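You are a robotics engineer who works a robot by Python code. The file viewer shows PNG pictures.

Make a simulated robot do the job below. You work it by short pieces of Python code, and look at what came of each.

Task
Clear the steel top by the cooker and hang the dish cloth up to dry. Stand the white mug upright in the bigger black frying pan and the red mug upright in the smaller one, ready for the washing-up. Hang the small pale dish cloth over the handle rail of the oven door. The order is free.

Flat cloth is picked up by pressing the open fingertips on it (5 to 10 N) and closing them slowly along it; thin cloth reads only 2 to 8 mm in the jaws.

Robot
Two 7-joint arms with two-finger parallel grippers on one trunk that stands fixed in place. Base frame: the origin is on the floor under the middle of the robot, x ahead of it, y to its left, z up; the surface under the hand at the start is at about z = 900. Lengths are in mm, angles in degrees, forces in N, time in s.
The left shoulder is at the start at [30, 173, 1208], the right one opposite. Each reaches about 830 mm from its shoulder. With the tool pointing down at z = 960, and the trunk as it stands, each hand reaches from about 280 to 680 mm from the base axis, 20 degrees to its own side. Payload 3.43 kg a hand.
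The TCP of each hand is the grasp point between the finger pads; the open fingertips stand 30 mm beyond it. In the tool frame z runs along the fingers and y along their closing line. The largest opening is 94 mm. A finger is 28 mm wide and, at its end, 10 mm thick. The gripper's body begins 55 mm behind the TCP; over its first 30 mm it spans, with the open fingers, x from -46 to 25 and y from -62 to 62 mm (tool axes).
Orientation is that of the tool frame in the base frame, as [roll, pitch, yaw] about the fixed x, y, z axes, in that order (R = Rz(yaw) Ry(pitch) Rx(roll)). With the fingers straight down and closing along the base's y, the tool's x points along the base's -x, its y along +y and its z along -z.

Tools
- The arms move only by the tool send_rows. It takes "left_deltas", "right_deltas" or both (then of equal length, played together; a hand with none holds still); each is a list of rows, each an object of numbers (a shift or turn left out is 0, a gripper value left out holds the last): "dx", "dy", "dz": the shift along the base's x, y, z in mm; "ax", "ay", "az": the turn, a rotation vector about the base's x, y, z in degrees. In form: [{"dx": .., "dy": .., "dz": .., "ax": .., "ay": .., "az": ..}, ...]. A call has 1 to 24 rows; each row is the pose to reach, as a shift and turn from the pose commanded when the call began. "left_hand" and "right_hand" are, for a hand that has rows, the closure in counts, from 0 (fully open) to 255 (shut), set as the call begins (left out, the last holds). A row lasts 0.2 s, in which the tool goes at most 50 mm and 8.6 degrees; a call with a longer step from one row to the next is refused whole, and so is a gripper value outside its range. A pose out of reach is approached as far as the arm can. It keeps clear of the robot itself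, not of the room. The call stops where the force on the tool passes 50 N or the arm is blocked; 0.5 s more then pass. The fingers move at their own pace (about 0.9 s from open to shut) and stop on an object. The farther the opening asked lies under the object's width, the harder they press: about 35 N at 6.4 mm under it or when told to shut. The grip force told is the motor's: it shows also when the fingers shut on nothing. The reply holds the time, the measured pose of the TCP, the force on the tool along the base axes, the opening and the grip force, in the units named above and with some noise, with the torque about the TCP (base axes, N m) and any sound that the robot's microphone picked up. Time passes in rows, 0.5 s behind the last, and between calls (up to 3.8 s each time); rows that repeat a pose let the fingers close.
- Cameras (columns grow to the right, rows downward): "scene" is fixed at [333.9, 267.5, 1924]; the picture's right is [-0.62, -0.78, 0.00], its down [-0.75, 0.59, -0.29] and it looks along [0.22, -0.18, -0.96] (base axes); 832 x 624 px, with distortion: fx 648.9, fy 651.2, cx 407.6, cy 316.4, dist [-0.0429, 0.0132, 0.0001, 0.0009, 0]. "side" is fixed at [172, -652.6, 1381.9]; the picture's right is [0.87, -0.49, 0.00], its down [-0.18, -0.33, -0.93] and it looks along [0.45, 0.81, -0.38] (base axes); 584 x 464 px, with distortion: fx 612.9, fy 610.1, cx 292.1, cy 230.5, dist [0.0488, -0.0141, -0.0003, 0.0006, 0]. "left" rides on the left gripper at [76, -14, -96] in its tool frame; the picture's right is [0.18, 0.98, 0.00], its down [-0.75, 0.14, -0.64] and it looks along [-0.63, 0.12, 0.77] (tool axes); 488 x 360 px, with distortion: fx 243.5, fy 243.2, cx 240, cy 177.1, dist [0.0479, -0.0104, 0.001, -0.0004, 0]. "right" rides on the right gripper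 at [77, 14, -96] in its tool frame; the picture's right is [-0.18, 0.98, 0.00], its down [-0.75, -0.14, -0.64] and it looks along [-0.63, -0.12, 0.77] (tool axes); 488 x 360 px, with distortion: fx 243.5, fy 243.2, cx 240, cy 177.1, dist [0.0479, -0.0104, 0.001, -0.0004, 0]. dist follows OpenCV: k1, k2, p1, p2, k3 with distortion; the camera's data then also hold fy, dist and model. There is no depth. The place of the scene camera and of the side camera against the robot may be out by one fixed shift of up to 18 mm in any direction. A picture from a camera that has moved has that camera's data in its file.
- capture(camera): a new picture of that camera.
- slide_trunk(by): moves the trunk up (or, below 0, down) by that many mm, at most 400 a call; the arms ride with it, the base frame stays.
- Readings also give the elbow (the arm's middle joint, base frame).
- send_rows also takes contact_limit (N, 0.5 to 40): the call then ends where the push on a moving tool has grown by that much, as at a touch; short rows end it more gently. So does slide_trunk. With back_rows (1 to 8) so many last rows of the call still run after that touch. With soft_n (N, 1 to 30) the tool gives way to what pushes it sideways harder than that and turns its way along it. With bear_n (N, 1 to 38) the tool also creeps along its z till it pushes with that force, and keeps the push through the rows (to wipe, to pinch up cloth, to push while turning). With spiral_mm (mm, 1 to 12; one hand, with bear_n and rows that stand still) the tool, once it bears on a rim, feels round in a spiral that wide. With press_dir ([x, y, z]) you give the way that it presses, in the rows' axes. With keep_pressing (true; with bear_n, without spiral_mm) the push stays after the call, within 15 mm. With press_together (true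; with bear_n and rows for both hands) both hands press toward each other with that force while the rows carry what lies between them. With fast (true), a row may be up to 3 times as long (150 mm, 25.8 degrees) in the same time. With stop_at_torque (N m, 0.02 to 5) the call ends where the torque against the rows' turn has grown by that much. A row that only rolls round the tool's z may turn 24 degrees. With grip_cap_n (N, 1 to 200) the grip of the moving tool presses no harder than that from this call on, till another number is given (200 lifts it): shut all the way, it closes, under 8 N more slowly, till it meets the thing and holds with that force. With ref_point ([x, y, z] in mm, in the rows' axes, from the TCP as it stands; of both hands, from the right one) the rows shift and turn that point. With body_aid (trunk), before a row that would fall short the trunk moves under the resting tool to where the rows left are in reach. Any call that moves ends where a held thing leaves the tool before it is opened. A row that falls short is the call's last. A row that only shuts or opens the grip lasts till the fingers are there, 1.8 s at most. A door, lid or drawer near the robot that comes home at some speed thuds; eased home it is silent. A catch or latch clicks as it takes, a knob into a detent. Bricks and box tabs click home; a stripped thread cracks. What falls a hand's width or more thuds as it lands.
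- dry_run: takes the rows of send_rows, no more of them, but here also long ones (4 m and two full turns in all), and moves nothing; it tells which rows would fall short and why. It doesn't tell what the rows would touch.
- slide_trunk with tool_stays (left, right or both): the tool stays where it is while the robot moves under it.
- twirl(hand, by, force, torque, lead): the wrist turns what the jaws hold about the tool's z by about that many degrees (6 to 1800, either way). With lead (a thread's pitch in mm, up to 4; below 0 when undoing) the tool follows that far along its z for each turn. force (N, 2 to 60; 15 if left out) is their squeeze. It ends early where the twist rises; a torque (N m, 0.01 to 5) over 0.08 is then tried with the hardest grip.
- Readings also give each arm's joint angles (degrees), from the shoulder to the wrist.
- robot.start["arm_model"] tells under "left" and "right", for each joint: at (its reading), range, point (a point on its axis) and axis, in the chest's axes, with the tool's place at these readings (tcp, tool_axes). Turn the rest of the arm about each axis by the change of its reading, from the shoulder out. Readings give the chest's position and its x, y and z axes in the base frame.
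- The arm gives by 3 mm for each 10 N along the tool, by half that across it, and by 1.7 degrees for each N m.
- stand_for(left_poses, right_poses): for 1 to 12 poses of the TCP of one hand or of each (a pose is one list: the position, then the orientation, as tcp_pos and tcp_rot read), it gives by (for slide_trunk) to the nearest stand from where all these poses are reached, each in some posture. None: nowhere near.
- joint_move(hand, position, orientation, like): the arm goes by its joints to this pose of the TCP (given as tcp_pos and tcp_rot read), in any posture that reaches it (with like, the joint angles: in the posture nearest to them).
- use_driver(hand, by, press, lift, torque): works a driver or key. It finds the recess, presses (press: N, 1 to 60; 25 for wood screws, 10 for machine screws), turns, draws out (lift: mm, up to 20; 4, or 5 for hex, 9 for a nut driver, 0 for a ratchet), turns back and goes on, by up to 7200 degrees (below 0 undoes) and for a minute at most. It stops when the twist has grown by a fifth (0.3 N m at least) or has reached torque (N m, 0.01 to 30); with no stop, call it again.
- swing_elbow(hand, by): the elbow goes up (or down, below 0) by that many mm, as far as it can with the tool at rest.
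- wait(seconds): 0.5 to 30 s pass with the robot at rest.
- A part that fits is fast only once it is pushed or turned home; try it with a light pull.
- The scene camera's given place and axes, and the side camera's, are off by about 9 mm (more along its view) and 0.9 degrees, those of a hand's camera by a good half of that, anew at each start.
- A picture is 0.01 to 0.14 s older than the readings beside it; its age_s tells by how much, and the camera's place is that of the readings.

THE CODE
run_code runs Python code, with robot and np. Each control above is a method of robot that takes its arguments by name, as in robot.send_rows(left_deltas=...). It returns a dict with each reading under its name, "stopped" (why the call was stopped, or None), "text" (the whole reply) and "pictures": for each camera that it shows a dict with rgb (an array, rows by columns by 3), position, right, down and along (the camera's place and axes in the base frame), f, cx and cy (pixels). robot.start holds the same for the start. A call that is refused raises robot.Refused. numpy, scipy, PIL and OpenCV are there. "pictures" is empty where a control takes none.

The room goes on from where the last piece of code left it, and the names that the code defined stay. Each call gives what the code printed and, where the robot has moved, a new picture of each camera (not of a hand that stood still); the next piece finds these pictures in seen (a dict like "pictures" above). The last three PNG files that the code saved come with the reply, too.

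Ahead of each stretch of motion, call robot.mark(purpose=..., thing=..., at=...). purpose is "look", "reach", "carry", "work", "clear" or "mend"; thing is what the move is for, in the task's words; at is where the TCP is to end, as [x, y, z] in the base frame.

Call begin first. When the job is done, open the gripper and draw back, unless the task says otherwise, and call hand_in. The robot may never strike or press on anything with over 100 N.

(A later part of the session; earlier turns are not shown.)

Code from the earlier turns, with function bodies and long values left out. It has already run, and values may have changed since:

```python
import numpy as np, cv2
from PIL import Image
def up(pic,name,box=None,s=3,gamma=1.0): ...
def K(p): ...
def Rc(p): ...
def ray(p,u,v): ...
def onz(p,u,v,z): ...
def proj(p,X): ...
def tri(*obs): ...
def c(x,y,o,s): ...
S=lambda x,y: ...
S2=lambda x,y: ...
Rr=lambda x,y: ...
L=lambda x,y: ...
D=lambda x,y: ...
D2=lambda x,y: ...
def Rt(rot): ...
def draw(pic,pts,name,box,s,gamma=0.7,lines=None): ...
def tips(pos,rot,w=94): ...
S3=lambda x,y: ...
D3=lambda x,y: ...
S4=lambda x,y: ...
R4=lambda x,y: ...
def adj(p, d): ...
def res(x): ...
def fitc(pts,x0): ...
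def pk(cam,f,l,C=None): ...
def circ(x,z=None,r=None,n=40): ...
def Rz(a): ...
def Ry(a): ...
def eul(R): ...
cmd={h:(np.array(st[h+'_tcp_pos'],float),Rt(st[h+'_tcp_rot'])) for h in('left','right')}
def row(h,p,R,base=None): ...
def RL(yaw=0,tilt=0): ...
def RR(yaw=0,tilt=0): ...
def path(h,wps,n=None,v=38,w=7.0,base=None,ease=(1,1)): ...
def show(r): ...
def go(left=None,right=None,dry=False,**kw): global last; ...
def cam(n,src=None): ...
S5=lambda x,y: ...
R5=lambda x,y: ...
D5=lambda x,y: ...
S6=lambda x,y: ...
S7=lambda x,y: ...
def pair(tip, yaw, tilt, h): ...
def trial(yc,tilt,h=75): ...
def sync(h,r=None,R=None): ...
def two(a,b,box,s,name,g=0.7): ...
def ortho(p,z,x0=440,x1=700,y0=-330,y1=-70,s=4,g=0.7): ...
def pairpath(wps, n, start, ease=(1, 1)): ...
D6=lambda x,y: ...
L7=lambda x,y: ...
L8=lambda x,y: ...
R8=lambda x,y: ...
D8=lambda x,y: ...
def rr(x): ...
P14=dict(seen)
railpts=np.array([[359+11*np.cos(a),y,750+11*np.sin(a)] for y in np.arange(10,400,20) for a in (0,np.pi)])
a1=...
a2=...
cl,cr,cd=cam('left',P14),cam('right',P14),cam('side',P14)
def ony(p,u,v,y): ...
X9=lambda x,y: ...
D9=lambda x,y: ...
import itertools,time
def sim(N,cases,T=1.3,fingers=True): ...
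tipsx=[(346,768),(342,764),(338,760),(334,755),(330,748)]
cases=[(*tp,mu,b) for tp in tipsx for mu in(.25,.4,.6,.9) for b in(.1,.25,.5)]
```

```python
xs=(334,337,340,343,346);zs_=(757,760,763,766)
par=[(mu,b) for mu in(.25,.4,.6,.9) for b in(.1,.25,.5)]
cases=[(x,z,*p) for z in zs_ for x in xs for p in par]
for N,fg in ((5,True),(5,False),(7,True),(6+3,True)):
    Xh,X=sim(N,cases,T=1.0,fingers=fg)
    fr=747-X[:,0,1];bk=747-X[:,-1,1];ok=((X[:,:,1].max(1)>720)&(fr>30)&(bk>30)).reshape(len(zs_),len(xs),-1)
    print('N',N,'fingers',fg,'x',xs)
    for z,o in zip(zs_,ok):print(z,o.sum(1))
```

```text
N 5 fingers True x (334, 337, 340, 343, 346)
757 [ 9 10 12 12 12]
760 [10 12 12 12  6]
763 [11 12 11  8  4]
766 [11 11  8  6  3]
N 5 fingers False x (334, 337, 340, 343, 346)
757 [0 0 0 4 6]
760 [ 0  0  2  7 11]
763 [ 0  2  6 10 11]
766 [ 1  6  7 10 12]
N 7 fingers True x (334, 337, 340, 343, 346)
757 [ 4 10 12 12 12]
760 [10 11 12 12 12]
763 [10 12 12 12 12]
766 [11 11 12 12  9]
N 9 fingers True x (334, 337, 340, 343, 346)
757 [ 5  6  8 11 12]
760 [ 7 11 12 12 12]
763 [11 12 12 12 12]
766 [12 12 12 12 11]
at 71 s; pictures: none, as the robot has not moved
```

```python
print(cmd['left'][0],cmd['right'][0])
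pl=[(cmd['left'][0]+a*np.array([-0.5,0,-5.5]),cmd['left'][1]) for a in(.5,1)]
pr=[(cmd['right'][0]+a*np.array([-2.,0,-4.5]),cmd['right'][1]) for a in(.5,1)]
r=go(left=pl,right=pr,contact_limit=4)
robot.mark(purpose='clear',thing='dish cloth',at=[333,233,792])
r=go(left=[cmd['left']]*3,left_hand=130)
```

```text
[334.24896151 233.         799.00741279] [334.74896151  96.         795.00741279]
stopped: None t 71.7
left [333.5, 231.5, 794.9] [158.9, -0.1, 89.9] F [-0.1, -0.4, -0.1] T [-0.01, 0.05, -0.02] w 2.7 gf 20.6 el [255.2, 407.5, 1232.6] q [44.9, 65.8, 14.0, 130.6, -162.7, 46.5, 28.6]
right [333.4, 95.8, 792.0] [-159.1, 0.2, -90.2] F [0.6, 1.1, 2.5] T [0.09, -0.03, 0.03] w 3.0 gf 4.8 el [269.5, 37.7, 1276.6] q [-42.8, 84.8, -4.8, 108.9, -123.2, 28.8, 75.0]
   left joints allow a turn about the tool's z of: [200.0, -230.0]
   right joints allow a turn about the tool's z of: [160.0, -300.0]
   trunk travel left (down, up): [-325.0, 85.0]
   chest position: [0.4, -0.1, 1207.1]
stopped: None t 73.2
left [333.2, 231.4, 794.9] [159.0, 0.1, 89.8] F [-0.6, 0.3, 0.3] T [0.03, 0.01, -0.02] w 45.7 gf 0.0 el [253.8, 404.5, 1230.6] q [44.9, 65.8, 14.0, 130.7, -162.8, 46.5, 28.5]
right [333.4, 95.8, 792.0] [-159.0, 0.0, -90.0] F [-0.9, -0.4, 1.2] T [0.06, 0.0, -0.03] w 3.0 gf 5.1 el [269.5, 37.7, 1276.6] q [-42.8, 84.8, -4.8, 108.9, -123.2, 28.7, 75.0]
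   left joints allow a turn about the tool's z of: [200.0, -230.0]
   trunk travel left (down, up): [-325.0, 85.0]
   chest position: [0.4, 0.0, 1207.1]
at 74 s; pictures: scene, right, left, side
```

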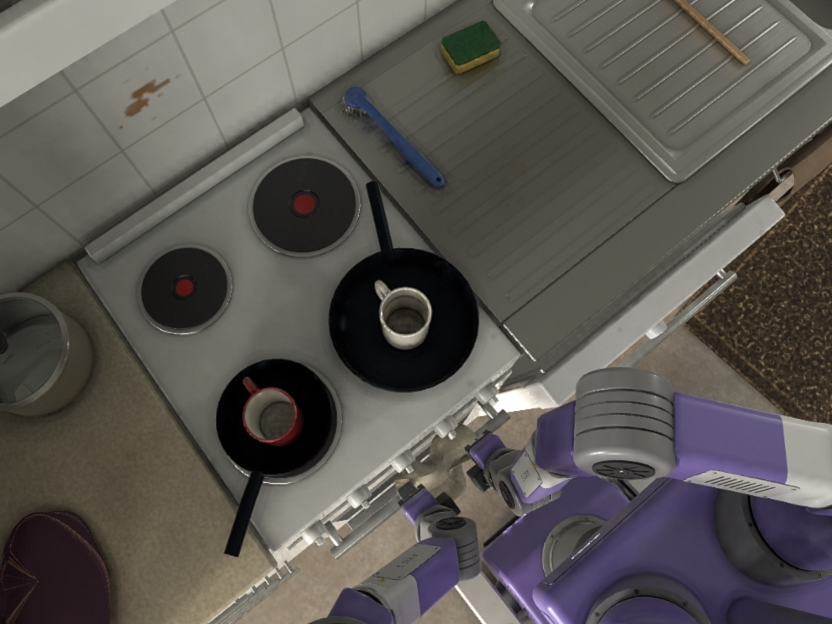

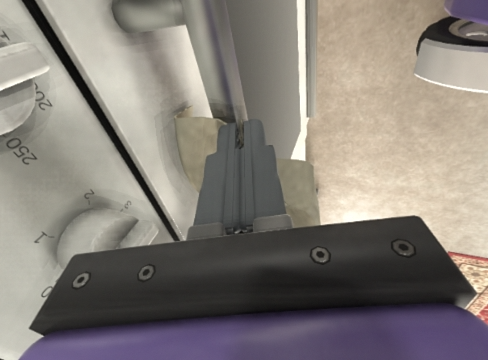

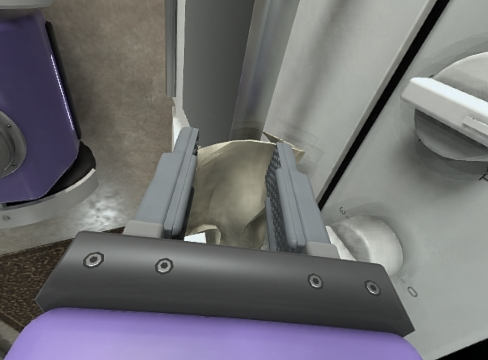

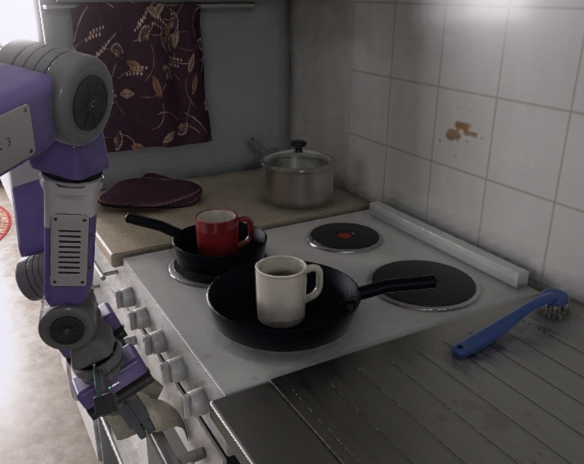

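```python
P15=dict(seen)
def crop(p,box,s,g): return cv2.resize((255*(p['rgb'][box[1]:box[3],box[0]:box[2]]/255.)**g).astype(np.uint8),None,fx=s,fy=s,interpolation=cv2.INTER_CUBIC)
railpts=np.array([[358.5+11*np.cos(a),y,748+11*np.sin(a)] for y in np.arange(10,400,20) for a in (0,np.pi)])
draw(cam('left'),railpts,'a.png',(150,90,340,260),6,0.7)
draw(cam('right'),railpts,'b.png',(150,70,340,250),6,0.9)
Image.fromarray(np.vstack([crop(P15['side'],(80,350,230,464),7,.6),crop(P15['scene'],(360,400,510,530),7,.8)])).save('c.png')
```

```text
at 74 s; pictures: a.png, b.png, c.png
```

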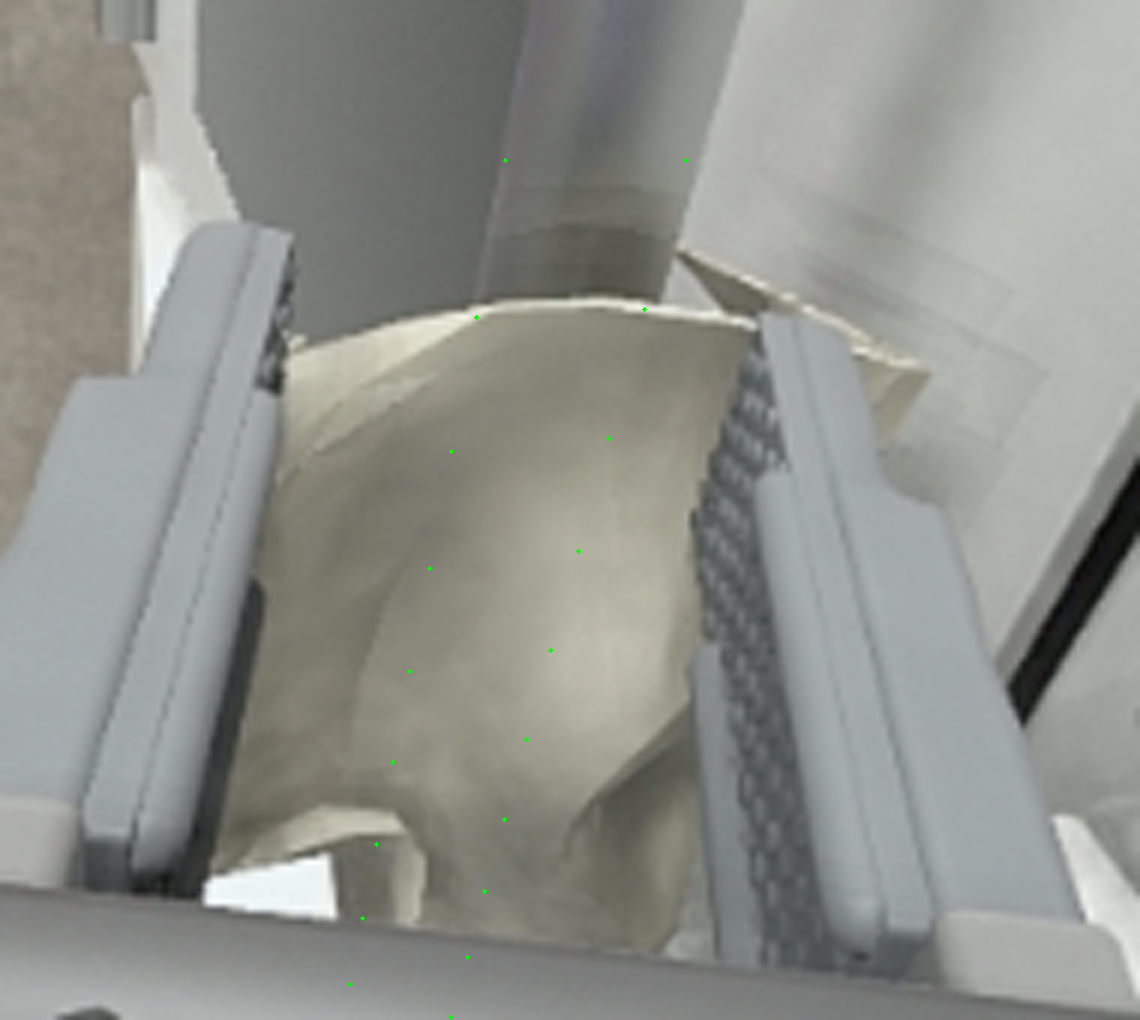

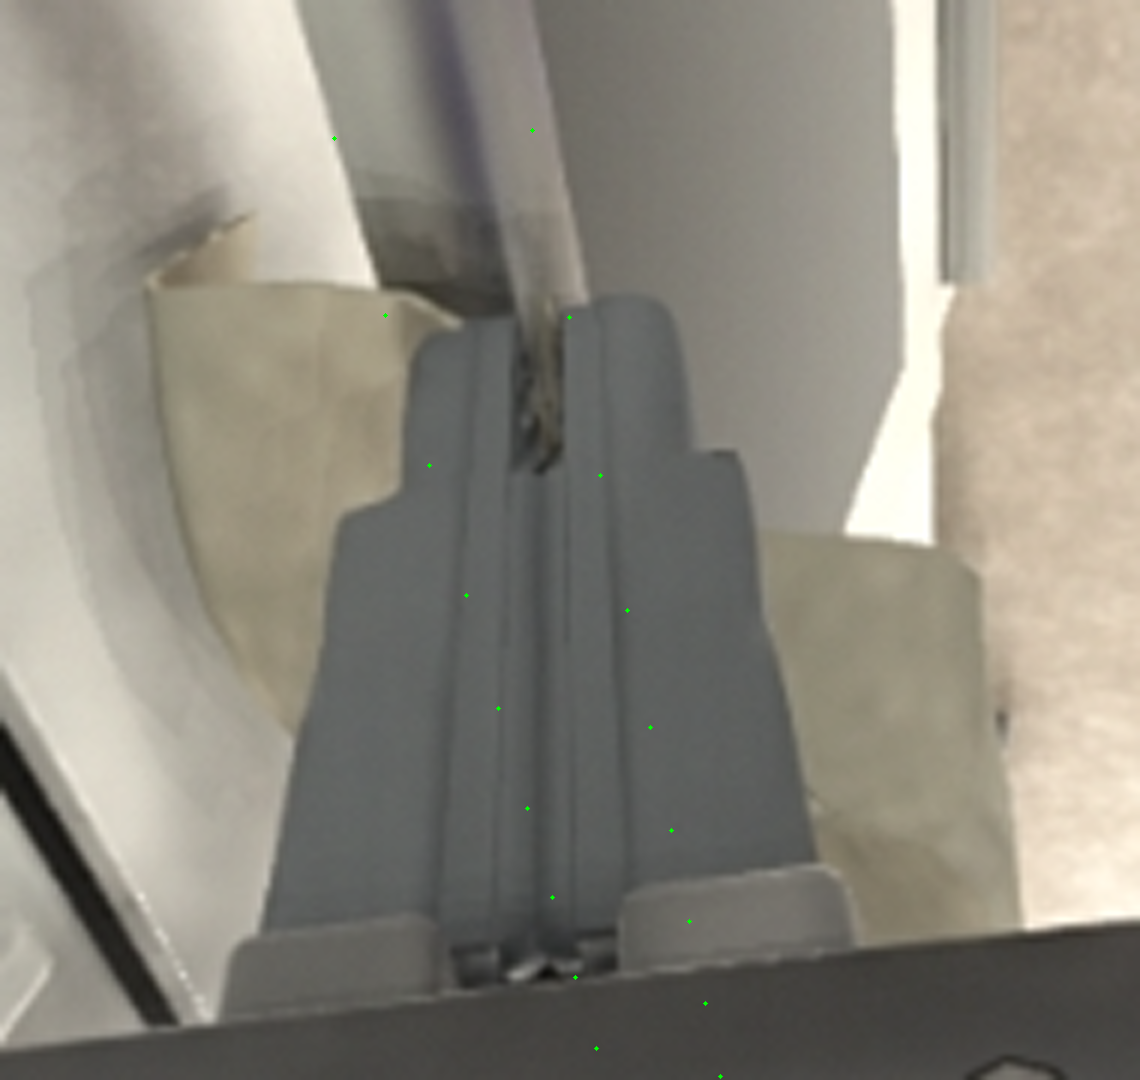

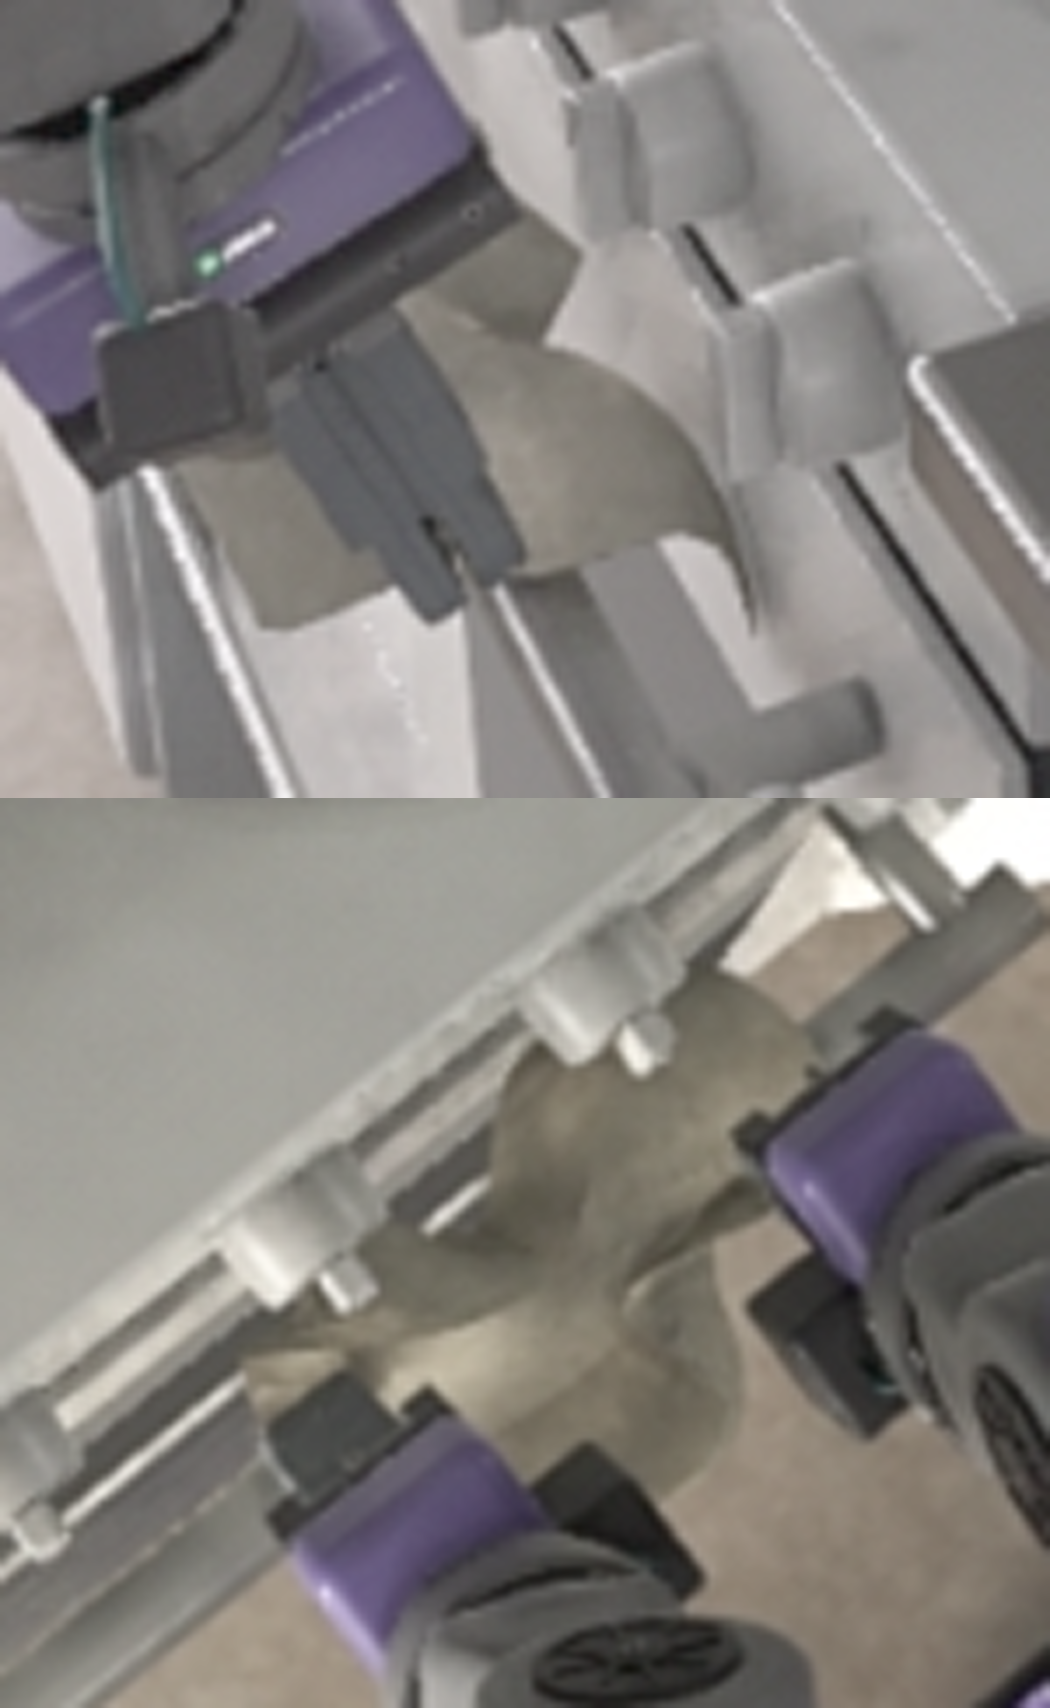

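```python
cl,cr,cd,cs=[cam(n,P15) for n in('left','right','side','scene')]
LA=lambda x,y:c(x,y,(150,90),6);RA=lambda x,y:c(x,y,(150,70),6);SA=lambda x,y:c(x,y-798,(360,400),7)
print('left bend',tri((cl,*LA(928,373)),(cs,*SA(243,1358))))
print('hemR',tri((cr,*RA(255,212)),(cd,*D9(755,635))),'bendR',tri((cr,*RA(150,285)),(cd,*D9(700,537))))
print('front',tri((cr,*RA(965,565)),(cd,*D9(262,625))))
for y in(200,215,230):print(y,[ony(cl,*LA(*p),y).round(0)[[0,2]].tolist() for p in [(290,345),(400,318),(480,308),(590,297),(760,320),(928,373),(678,250)]])
im=ortho(cs,752,270,430,30,290,s=5,g=.8)
for x in(347.5,369.5):cv2.line(im,(0,int((430-x)*5)),(1300,int((430-x)*5)),(255,0,0),1)
Image.fromarray(im).save('a.png')
```

```text
left bend (array([389.5, 238.5, 776.2]), [0.5, 0.5])
hemR (array([402.7,  90.5, 719. ]), [1.0, 1.0]) bendR (array([388.5,  79.6, 759.7]), [0.8, 0.8])
front (array([307.7, 132.8, 731. ]), [2.4, 2.4])
200 [[337.0, 709.0], [356.0, 704.0], [369.0, 702.0], [389.0, 700.0], [417.0, 709.0], [439.0, 726.0], [412.0, 687.0]]
215 [[331.0, 731.0], [347.0, 726.0], [359.0, 724.0], [376.0, 722.0], [400.0, 730.0], [420.0, 746.0], [396.0, 711.0]]
230 [[325.0, 752.0], [338.0, 748.0], [349.0, 746.0], [363.0, 745.0], [384.0, 752.0], [401.0, 765.0], [380.0, 735.0]]
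at 74 s; pictures: a.png
```

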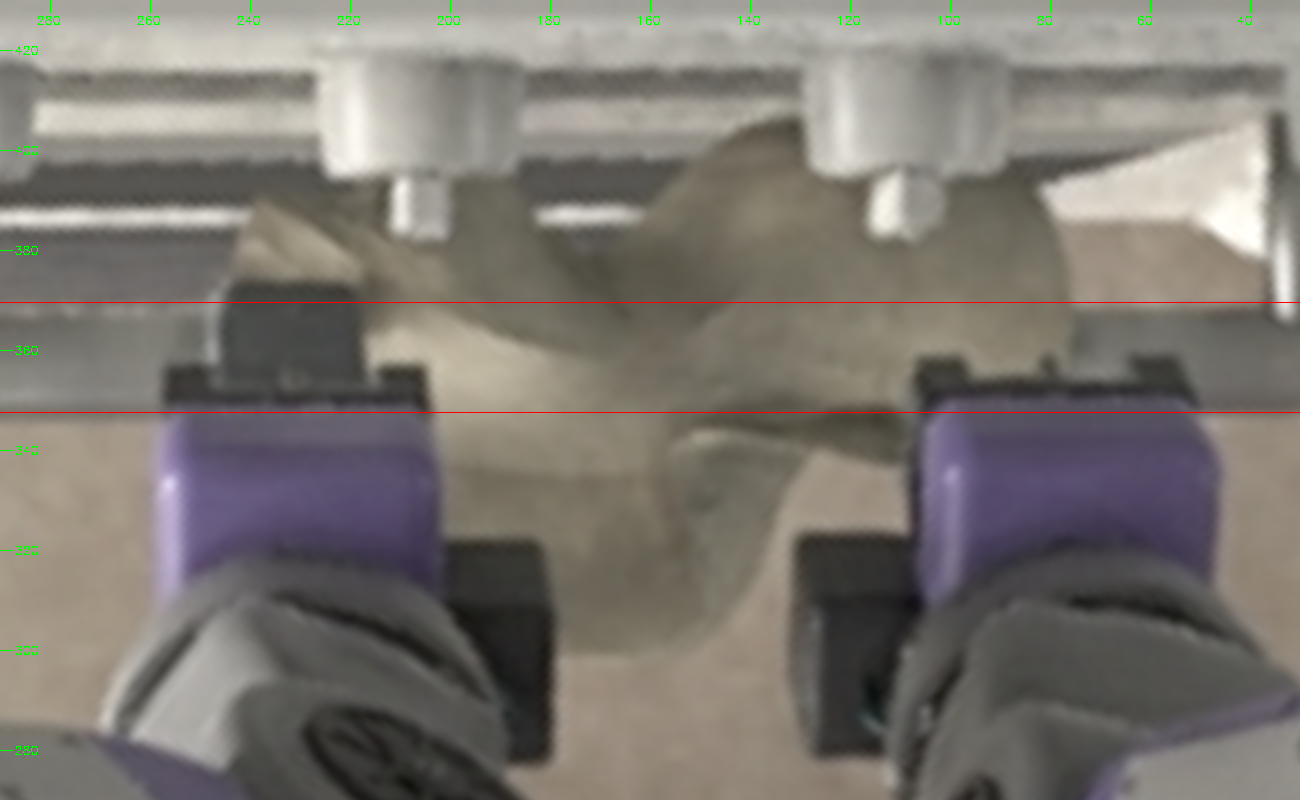

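```python
def settle(N,cases,T=1.2):
    # start at rest, level over the rail, middle s0 in front of the crest; the halves sag while pinned, then the pin is lifted
    cs=np.array(cases,float);B=len(cs);s0,mu,beta=cs.T;Lc=198/(N-1);g=9810;kb=beta*g*49.5*(49.5/Lc)*(N/5);dt=1.5e-4;m=(N-1)//2
    cen=np.array([358.5,748.]);R=13.;X=np.zeros((B,N,2));X[:,m]=np.c_[cen[0]-s0,np.full(B,cen[1]+R)]
    for i in range(m+1,N):X[:,i]=X[:,i-1]+Lc*(np.array([1,0]) if (i-m)*Lc<50 else np.array([0,-1]))
    for i in range(m-1,-1,-1):X[:,i]=X[:,i+1]+Lc*np.array([-.5,-.866])
    Vv=np.zeros_like(X);X0=X.copy();T0=.5
    for k in range(int((T0+T)/dt)):
        t=k*dt;F=np.zeros_like(X);F[...,1]-=g;F-=Vv*(20 if t<T0 else 1.5)
        d=X[:,1:]-X[:,:-1];l=np.linalg.norm(d,axis=-1,keepdims=True);e=d/l
        f=e*(1e5*(l-Lc)+150*((Vv[:,1:]-Vv[:,:-1])*e).sum(-1,keepdims=True));F[:,:-1]+=f;F[:,1:]-=f
        ang=np.arctan2(e[:,:-1,0]*e[:,1:,1]-e[:,:-1,1]*e[:,1:,0],(e[:,:-1]*e[:,1:]).sum(-1))[...,None]*kb[:,None,None]
        nn=np.stack([-e[...,1],e[...,0]],-1)/l
        F[:,:-2]-=ang*nn[:,:-1];F[:,2:]-=ang*nn[:,1:];F[:,1:-1]+=ang*(nn[:,:-1]+nn[:,1:])
        a=X[:,:-1];s=np.clip(((cen-a)*d).sum(-1)/(d*d).sum(-1),0,1)[...,None];p=a+s*d-cen;di=np.linalg.norm(p,axis=-1,keepdims=True);n=p/di;pen=np.maximum(R-di,0)
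        v=Vv[:,:-1]*(1-s)+Vv[:,1:]*s;vn=(v*n).sum(-1,keepdims=True);fn=np.maximum(pen*4e5-(pen>0)*400*vn,0);vt=v-vn*n;sp=np.linalg.norm(vt,axis=-1,keepdims=True)+1e-9
        f=fn*n-vt/sp*np.minimum(mu[:,None,None]*fn,sp*5000);F[:,:-1]+=f*(1-s);F[:,1:]+=f*s
        pen=np.maximum(X[...,0]-403,0);fn=np.maximum(pen*4e5+(pen>0)*400*Vv[...,0],0);F[...,0]-=fn;F[...,1]-=np.sign(Vv[...,1])*np.minimum(mu[:,None]*fn,np.abs(Vv[...,1])*5000)
        Vv+=F*dt;X+=Vv*dt
        if t<T0:X[:,m:m+2]=X0[:,m:m+2];Vv[:,m:m+2]=0
    return X
ss=(0,4,7,10,13,16,19,22);par=[(mu,b) for mu in(.3,.5,.8) for b in(.1,.25,.5)]
print(par)
for N in(5,7):
    X=settle(N,[(s,*p) for s in ss for p in par]).reshape(len(ss),len(par),N,2)
    for s,Xs in zip(ss,X):print(N,s,['FALL' if x[:,1].max()<720 else '%d/%d'%(748-x[0,1],748-x[-1,1]) for x in Xs])
```

```text
[(0.3, 0.1), (0.3, 0.25), (0.3, 0.5), (0.5, 0.1), (0.5, 0.25), (0.5, 0.5), (0.8, 0.1), (0.8, 0.25), (0.8, 0.5)]
5 0 ['FALL', 'FALL', 'FALL', 'FALL', 'FALL', 'FALL', 'FALL', 'FALL', 'FALL']
5 4 ['72/61', '68/64', '60/67', '77/55', '77/55', '74/58', '76/56', '77/54', '77/51']
5 7 ['67/67', '64/67', '62/66', '69/65', '65/66', '61/67', '71/63', '69/63', '68/62']
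5 10 ['66/67', '64/67', '64/66', '70/64', '67/65', '65/64', '72/61', '72/60', '70/60']
5 13 ['69/64', '67/64', '65/64', '72/62', '70/62', '73/58', '76/57', '76/55', '78/50']
5 16 ['72/61', '71/61', '79/43', '78/53', '79/48', '80/42', '78/52', '80/47', '81/39']
5 19 ['84/39', '84/36', '83/35', '84/39', '85/35', '84/34', '84/39', '85/35', '84/34']
5 22 ['188/0', '92/26', '96/20', '92/28', '92/26', '89/26', '92/28', '92/26', '89/27']
7 0 ['73/68', '73/66', '67/66', '74/68', '74/65', '69/64', '74/68', '75/65', '75/61']
7 4 ['76/65', '74/65', '67/66', '76/65', '76/63', '71/63', '76/65', '76/62', '72/62']
7 7 ['77/64', '74/65', '69/64', '77/64', '76/62', '73/61', '78/64', '76/63', '74/60']
7 10 ['79/62', '77/62', '78/56', '80/60', '79/60', '78/56', '80/61', '79/60', '79/55']
7 13 ['83/57', '84/52', '82/48', '83/57', '84/52', '82/48', '83/57', '84/52', '82/48']
7 16 ['115/22', '91/44', '88/40', '92/46', '90/44', '88/40', '92/46', '90/44', '88/40']
7 19 ['FALL', 'FALL', 'FALL', '112/28', '112/22', '107/24', '100/42', '98/41', '95/34']
7 22 ['FALL', 'FALL', 'FALL', '118/18', '119/10', '116/13', '113/26', '111/26', '106/27']
at 74 s; pictures: none, as the robot has not moved
```

```python
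robot.mark(purpose='work',thing='dish cloth',at=[340,96,796])
pr=[(cmd['right'][0]+a*np.array([6.5,0,4.5]),cmd['right'][1]) for a in(.4,.8,1)]
r=go(right=pr,contact_limit=4)
Pm={n:robot.capture(camera=n)['pictures'][n] if 'pictures' in robot.capture(camera=n) else None for n in()}
```

```text
stopped: None t 74.5
left [333.4, 231.4, 794.9] [159.0, 0.0, 89.8] F [-0.3, -0.9, 0.0] T [0.03, 0.02, 0.01] w 45.7 gf 0.0 el [254.5, 406.4, 1230.2] q [44.9, 65.8, 14.0, 130.7, -162.8, 46.5, 28.5]
right [339.5, 94.6, 797.6] [-159.1, 0.2, -90.1] F [-0.8, 0.3, 1.3] T [0.04, 0.02, 0.03] w 3.0 gf 5.0 el [270.7, 34.5, 1280.3] q [-42.9, 83.9, -5.5, 108.7, -122.2, 27.6, 73.6]
   right joints allow a turn about the tool's z of: [160.0, -300.0]
   trunk travel left (down, up): [-325.0, 85.0]
   chest position: [0.5, -0.1, 1207.1]
at 75 s; pictures: scene, right, side
```

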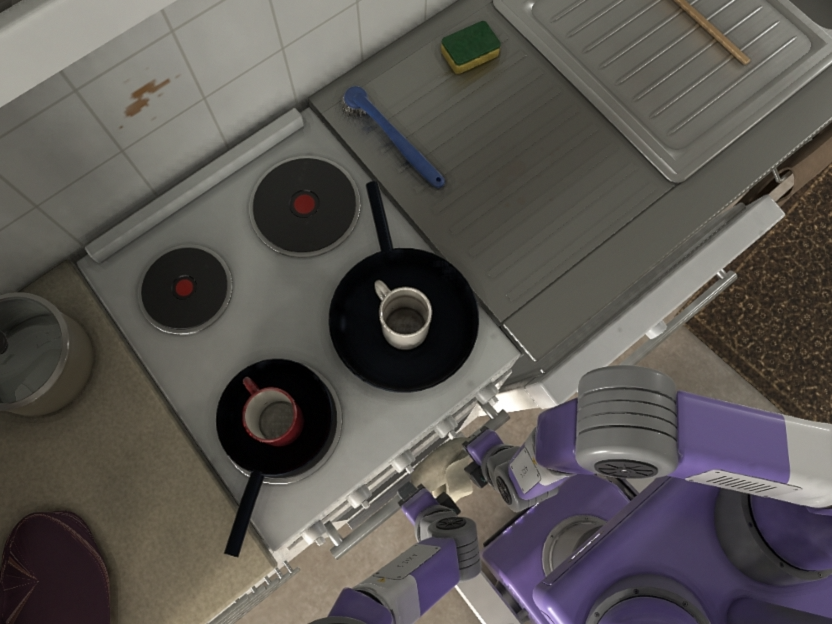

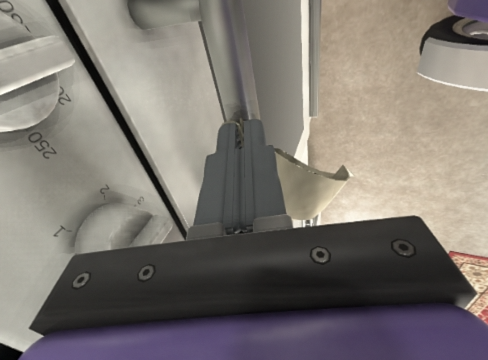

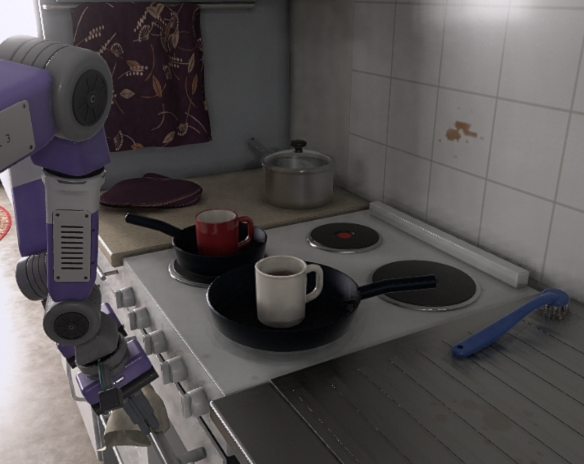

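```python
q=robot.capture(camera='left');print(q.keys())
P16=dict(seen)
Image.fromarray(np.vstack([crop(P16['side'],(80,350,230,464),7,.6),crop(P16['scene'],(360,400,510,530),7,.8)])).save('c.png')
draw(cam('right'),railpts,'b.png',(170,70,370,250),6,0.9)
```

```text
dict_keys(['stopped', 'text', 'taken', 'pictures'])
at 79 s; pictures: c.png, b.png
```

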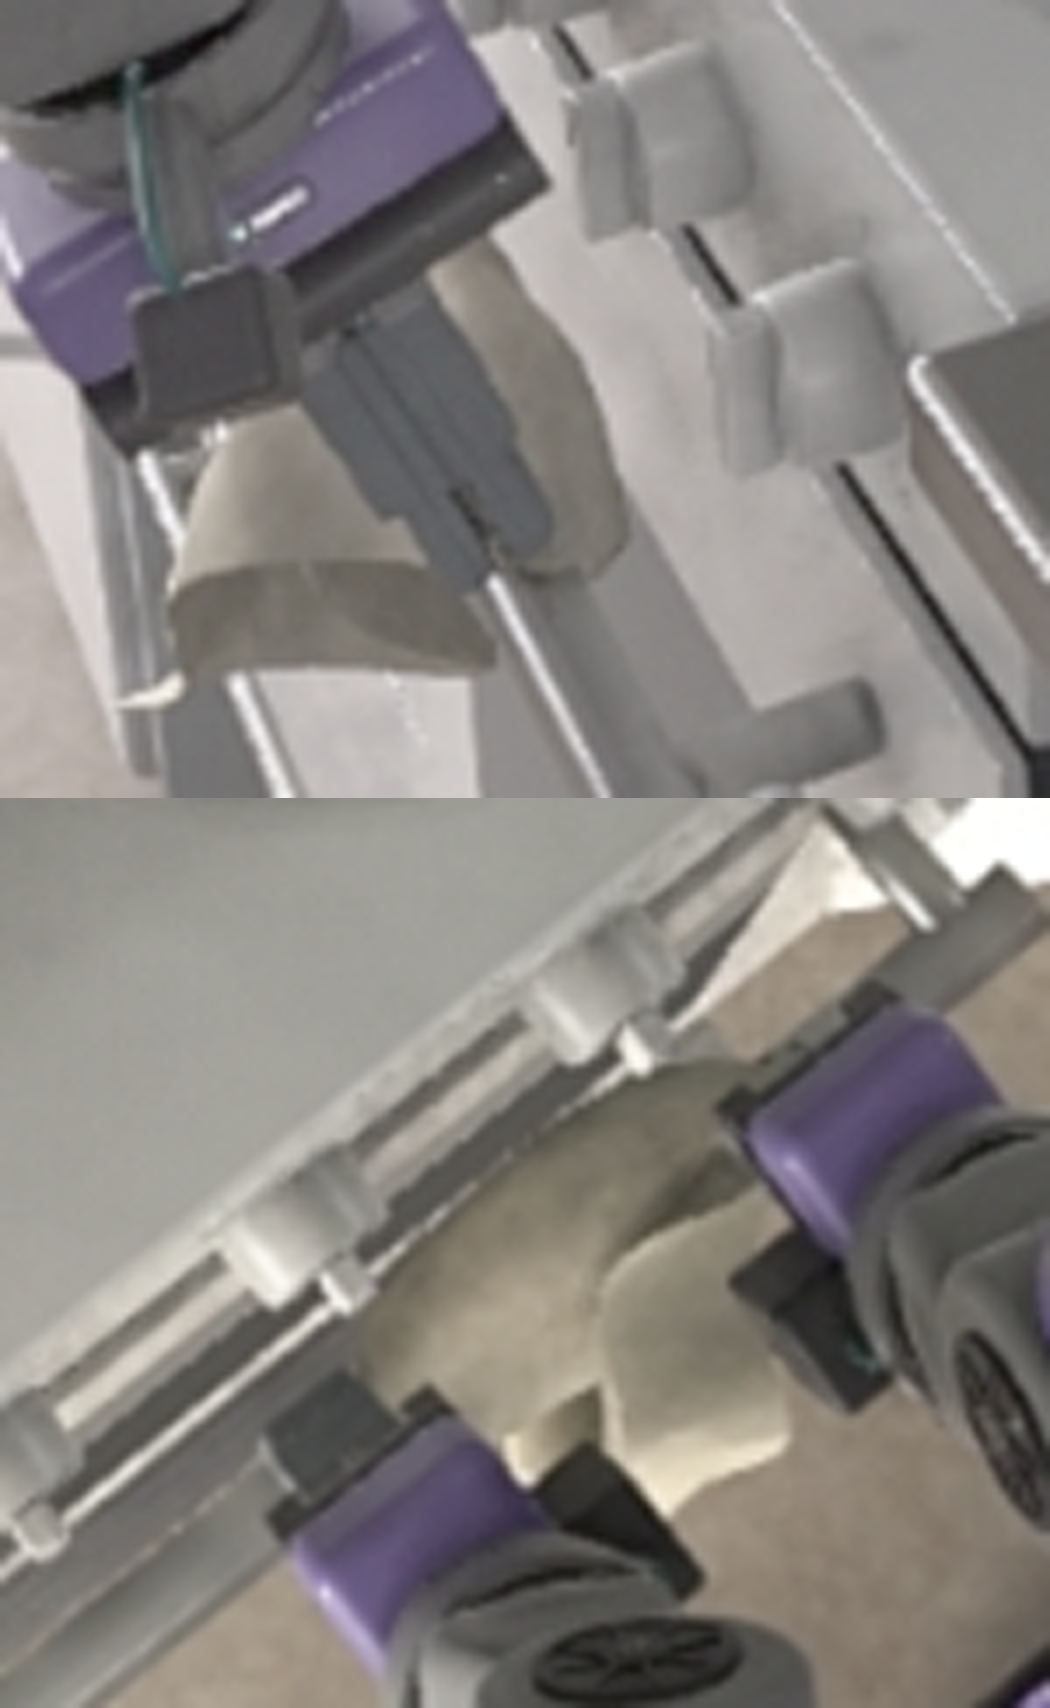

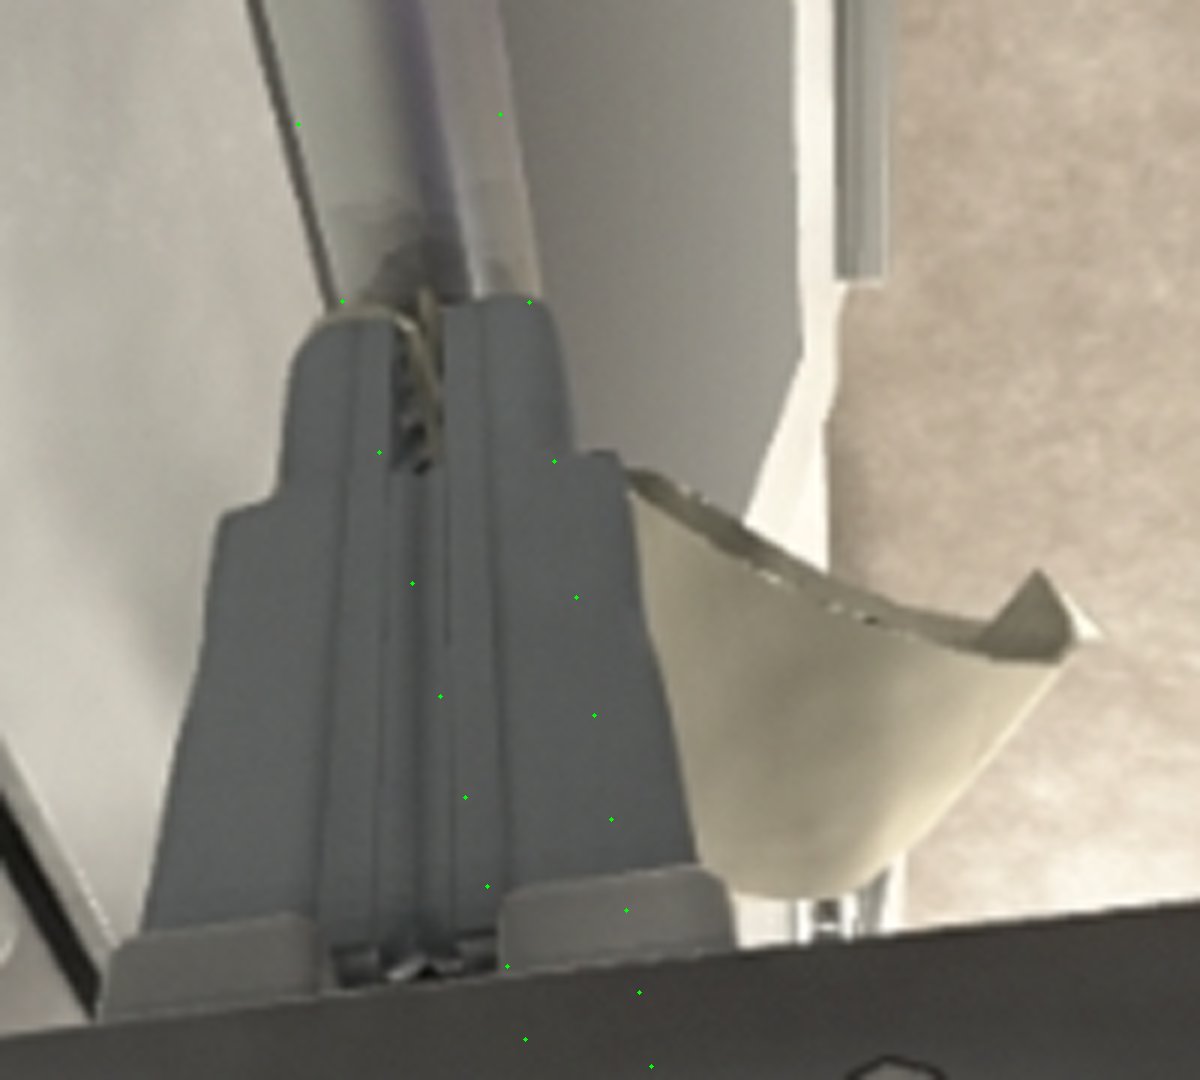

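```python
P17={}
for n in('left','right','side','scene'):
    q=robot.capture(camera=n);P17[n]=q['pictures'][n]
Image.fromarray(np.vstack([crop(P17['side'],(80,350,230,464),7,.6),crop(P17['scene'],(360,400,510,530),7,.8)])).save('c.png')
draw(cam('right',P17),railpts,'b.png',(170,70,370,250),6,0.9)
draw(cam('left',P17),railpts,'a.png',(130,80,340,260),6,0.7)
```

```text
at 79 s; pictures: c.png, b.png, a.png
```

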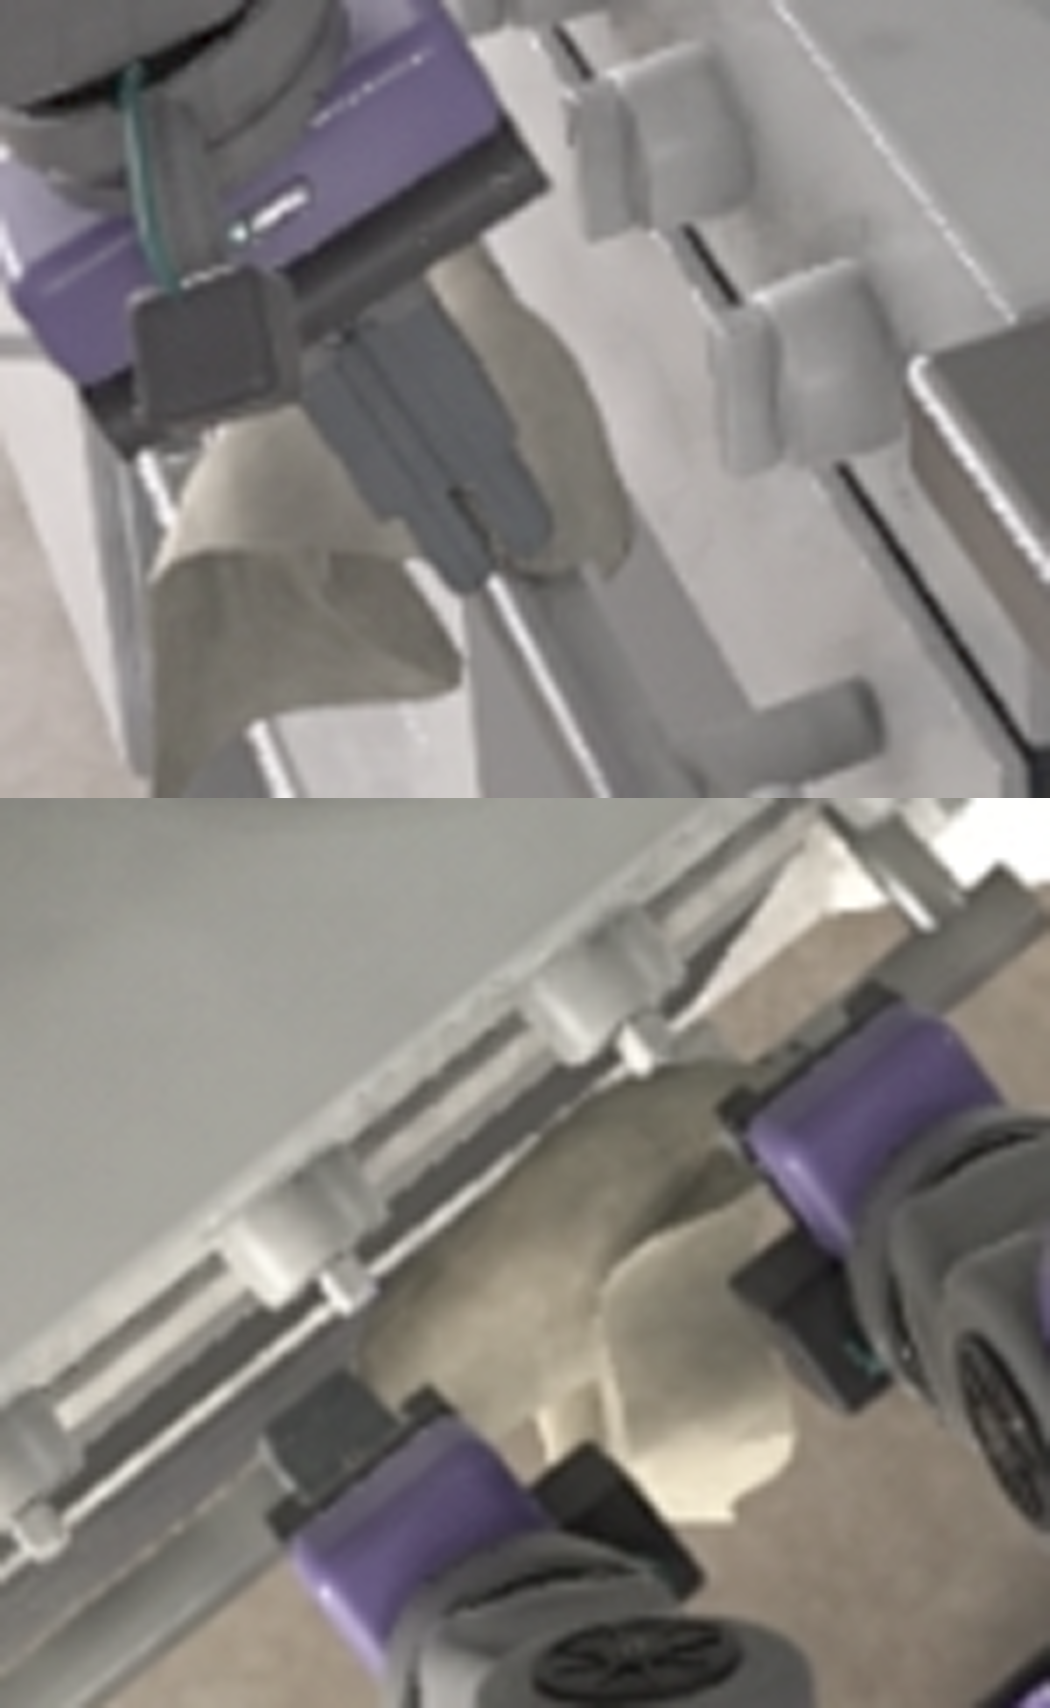

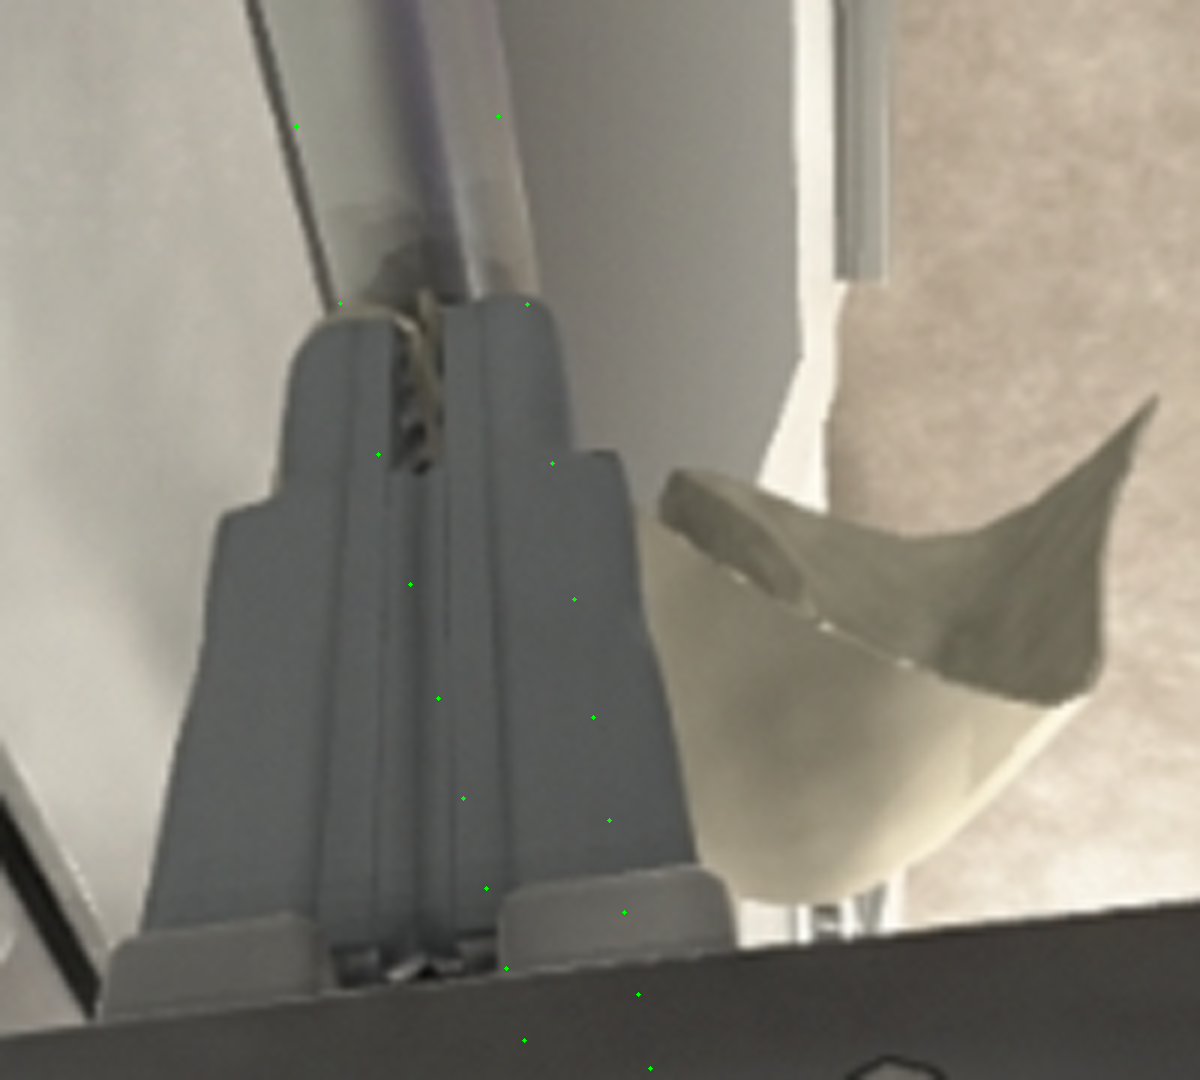

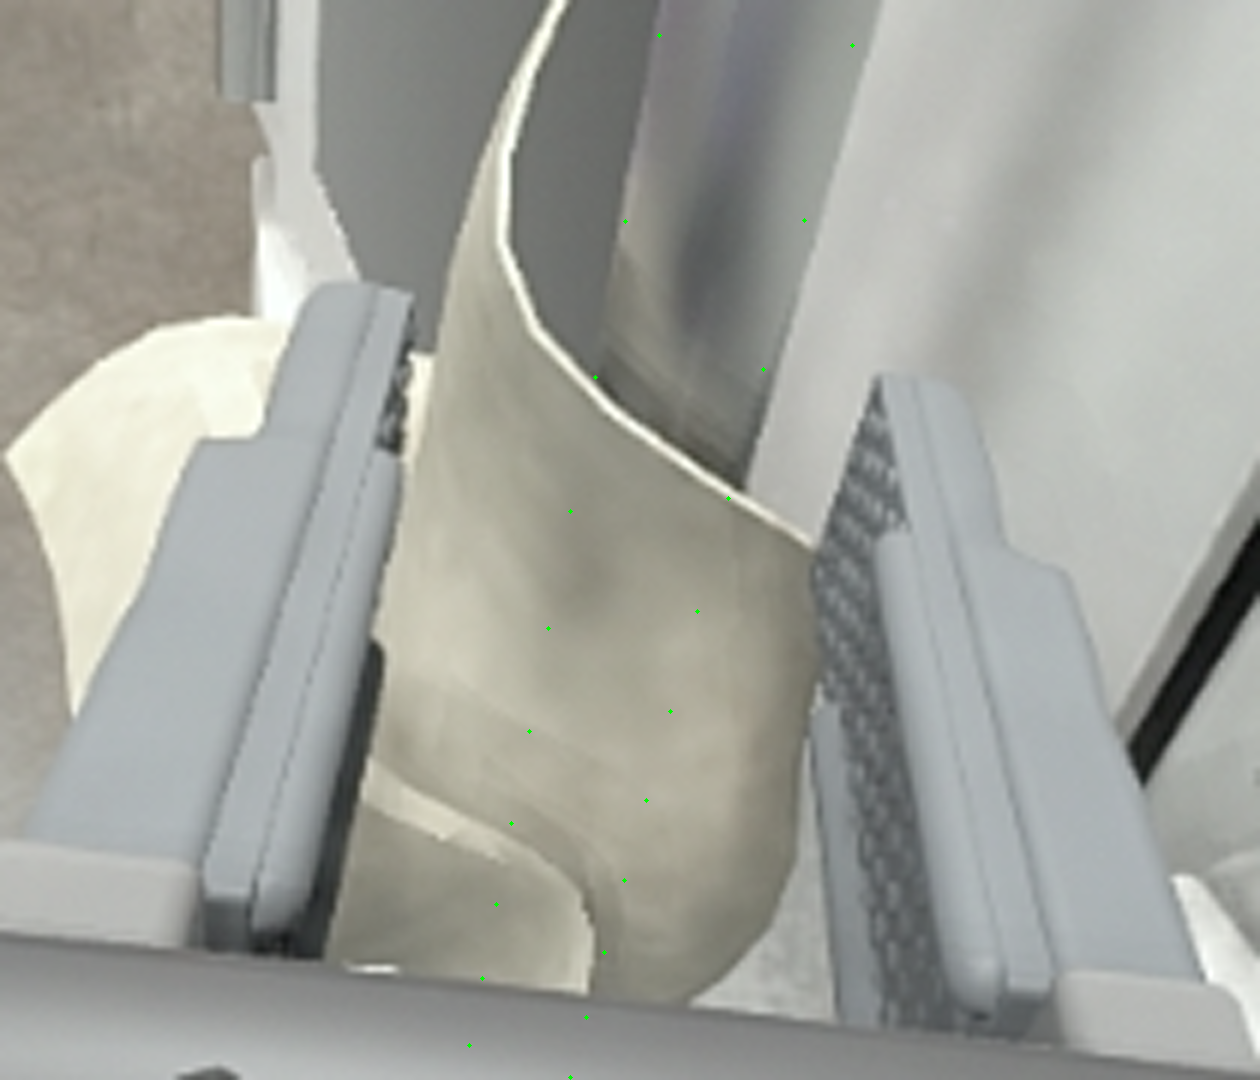

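```python
draw(cam('left',P17),railpts,'a.png',(60,0,400,260),4.5,0.7)
cl,cr,cd,cs=[cam(n,P17) for n in('left','right','side','scene')]
im=ortho(cs,752,250,430,30,290,s=5,g=.8)
for x in(347.5,369.5):cv2.line(im,(0,int((430-x)*5)),(1300,int((430-x)*5)),(255,0,0),1)
Image.fromarray(im).save('b.png')
LB=lambda x,y:c(x,y,(130,80),6);RB=lambda x,y:c(x,y,(170,70),6)
print('pointed corner',tri((cr,*RB(1160,397)),(cl,*LB(5,455))),tri((cr,*RB(1160,397)),(cl,*LB(5,455)),(cs,*SA(735,1520))))
print('fold',tri((cr,*RB(672,470)),(cd,*D9(462,670))))
print([ony(cl,*LB(*p),y).round(0).tolist() for p,y in [((810,550),210),((620,410),225),((500,240),230),((560,0),240)]])
print([onz(cl,*LB(*p),761).round(0).tolist() for p in [(810,550),(730,497),(670,450),(600,400)]])
```

```text
pointed corner (array([282.8, 156.5, 656.4]), [0.5, 0.5]) (array([281.8, 157.2, 656.4]), [0.8, 1.7, 2.3])
fold (array([354.1, 159.7, 677.3]), [1.0, 1.0])
[[376.0, 210.0, 760.0], [352.0, 225.0, 748.0], [345.0, 230.0, 716.0], [371.0, 240.0, 657.0]]
[[375.0, 211.0, 761.0], [362.0, 221.0, 761.0], [352.0, 229.0, 761.0], [342.0, 236.0, 761.0]]
at 79 s; pictures: a.png, b.png
```

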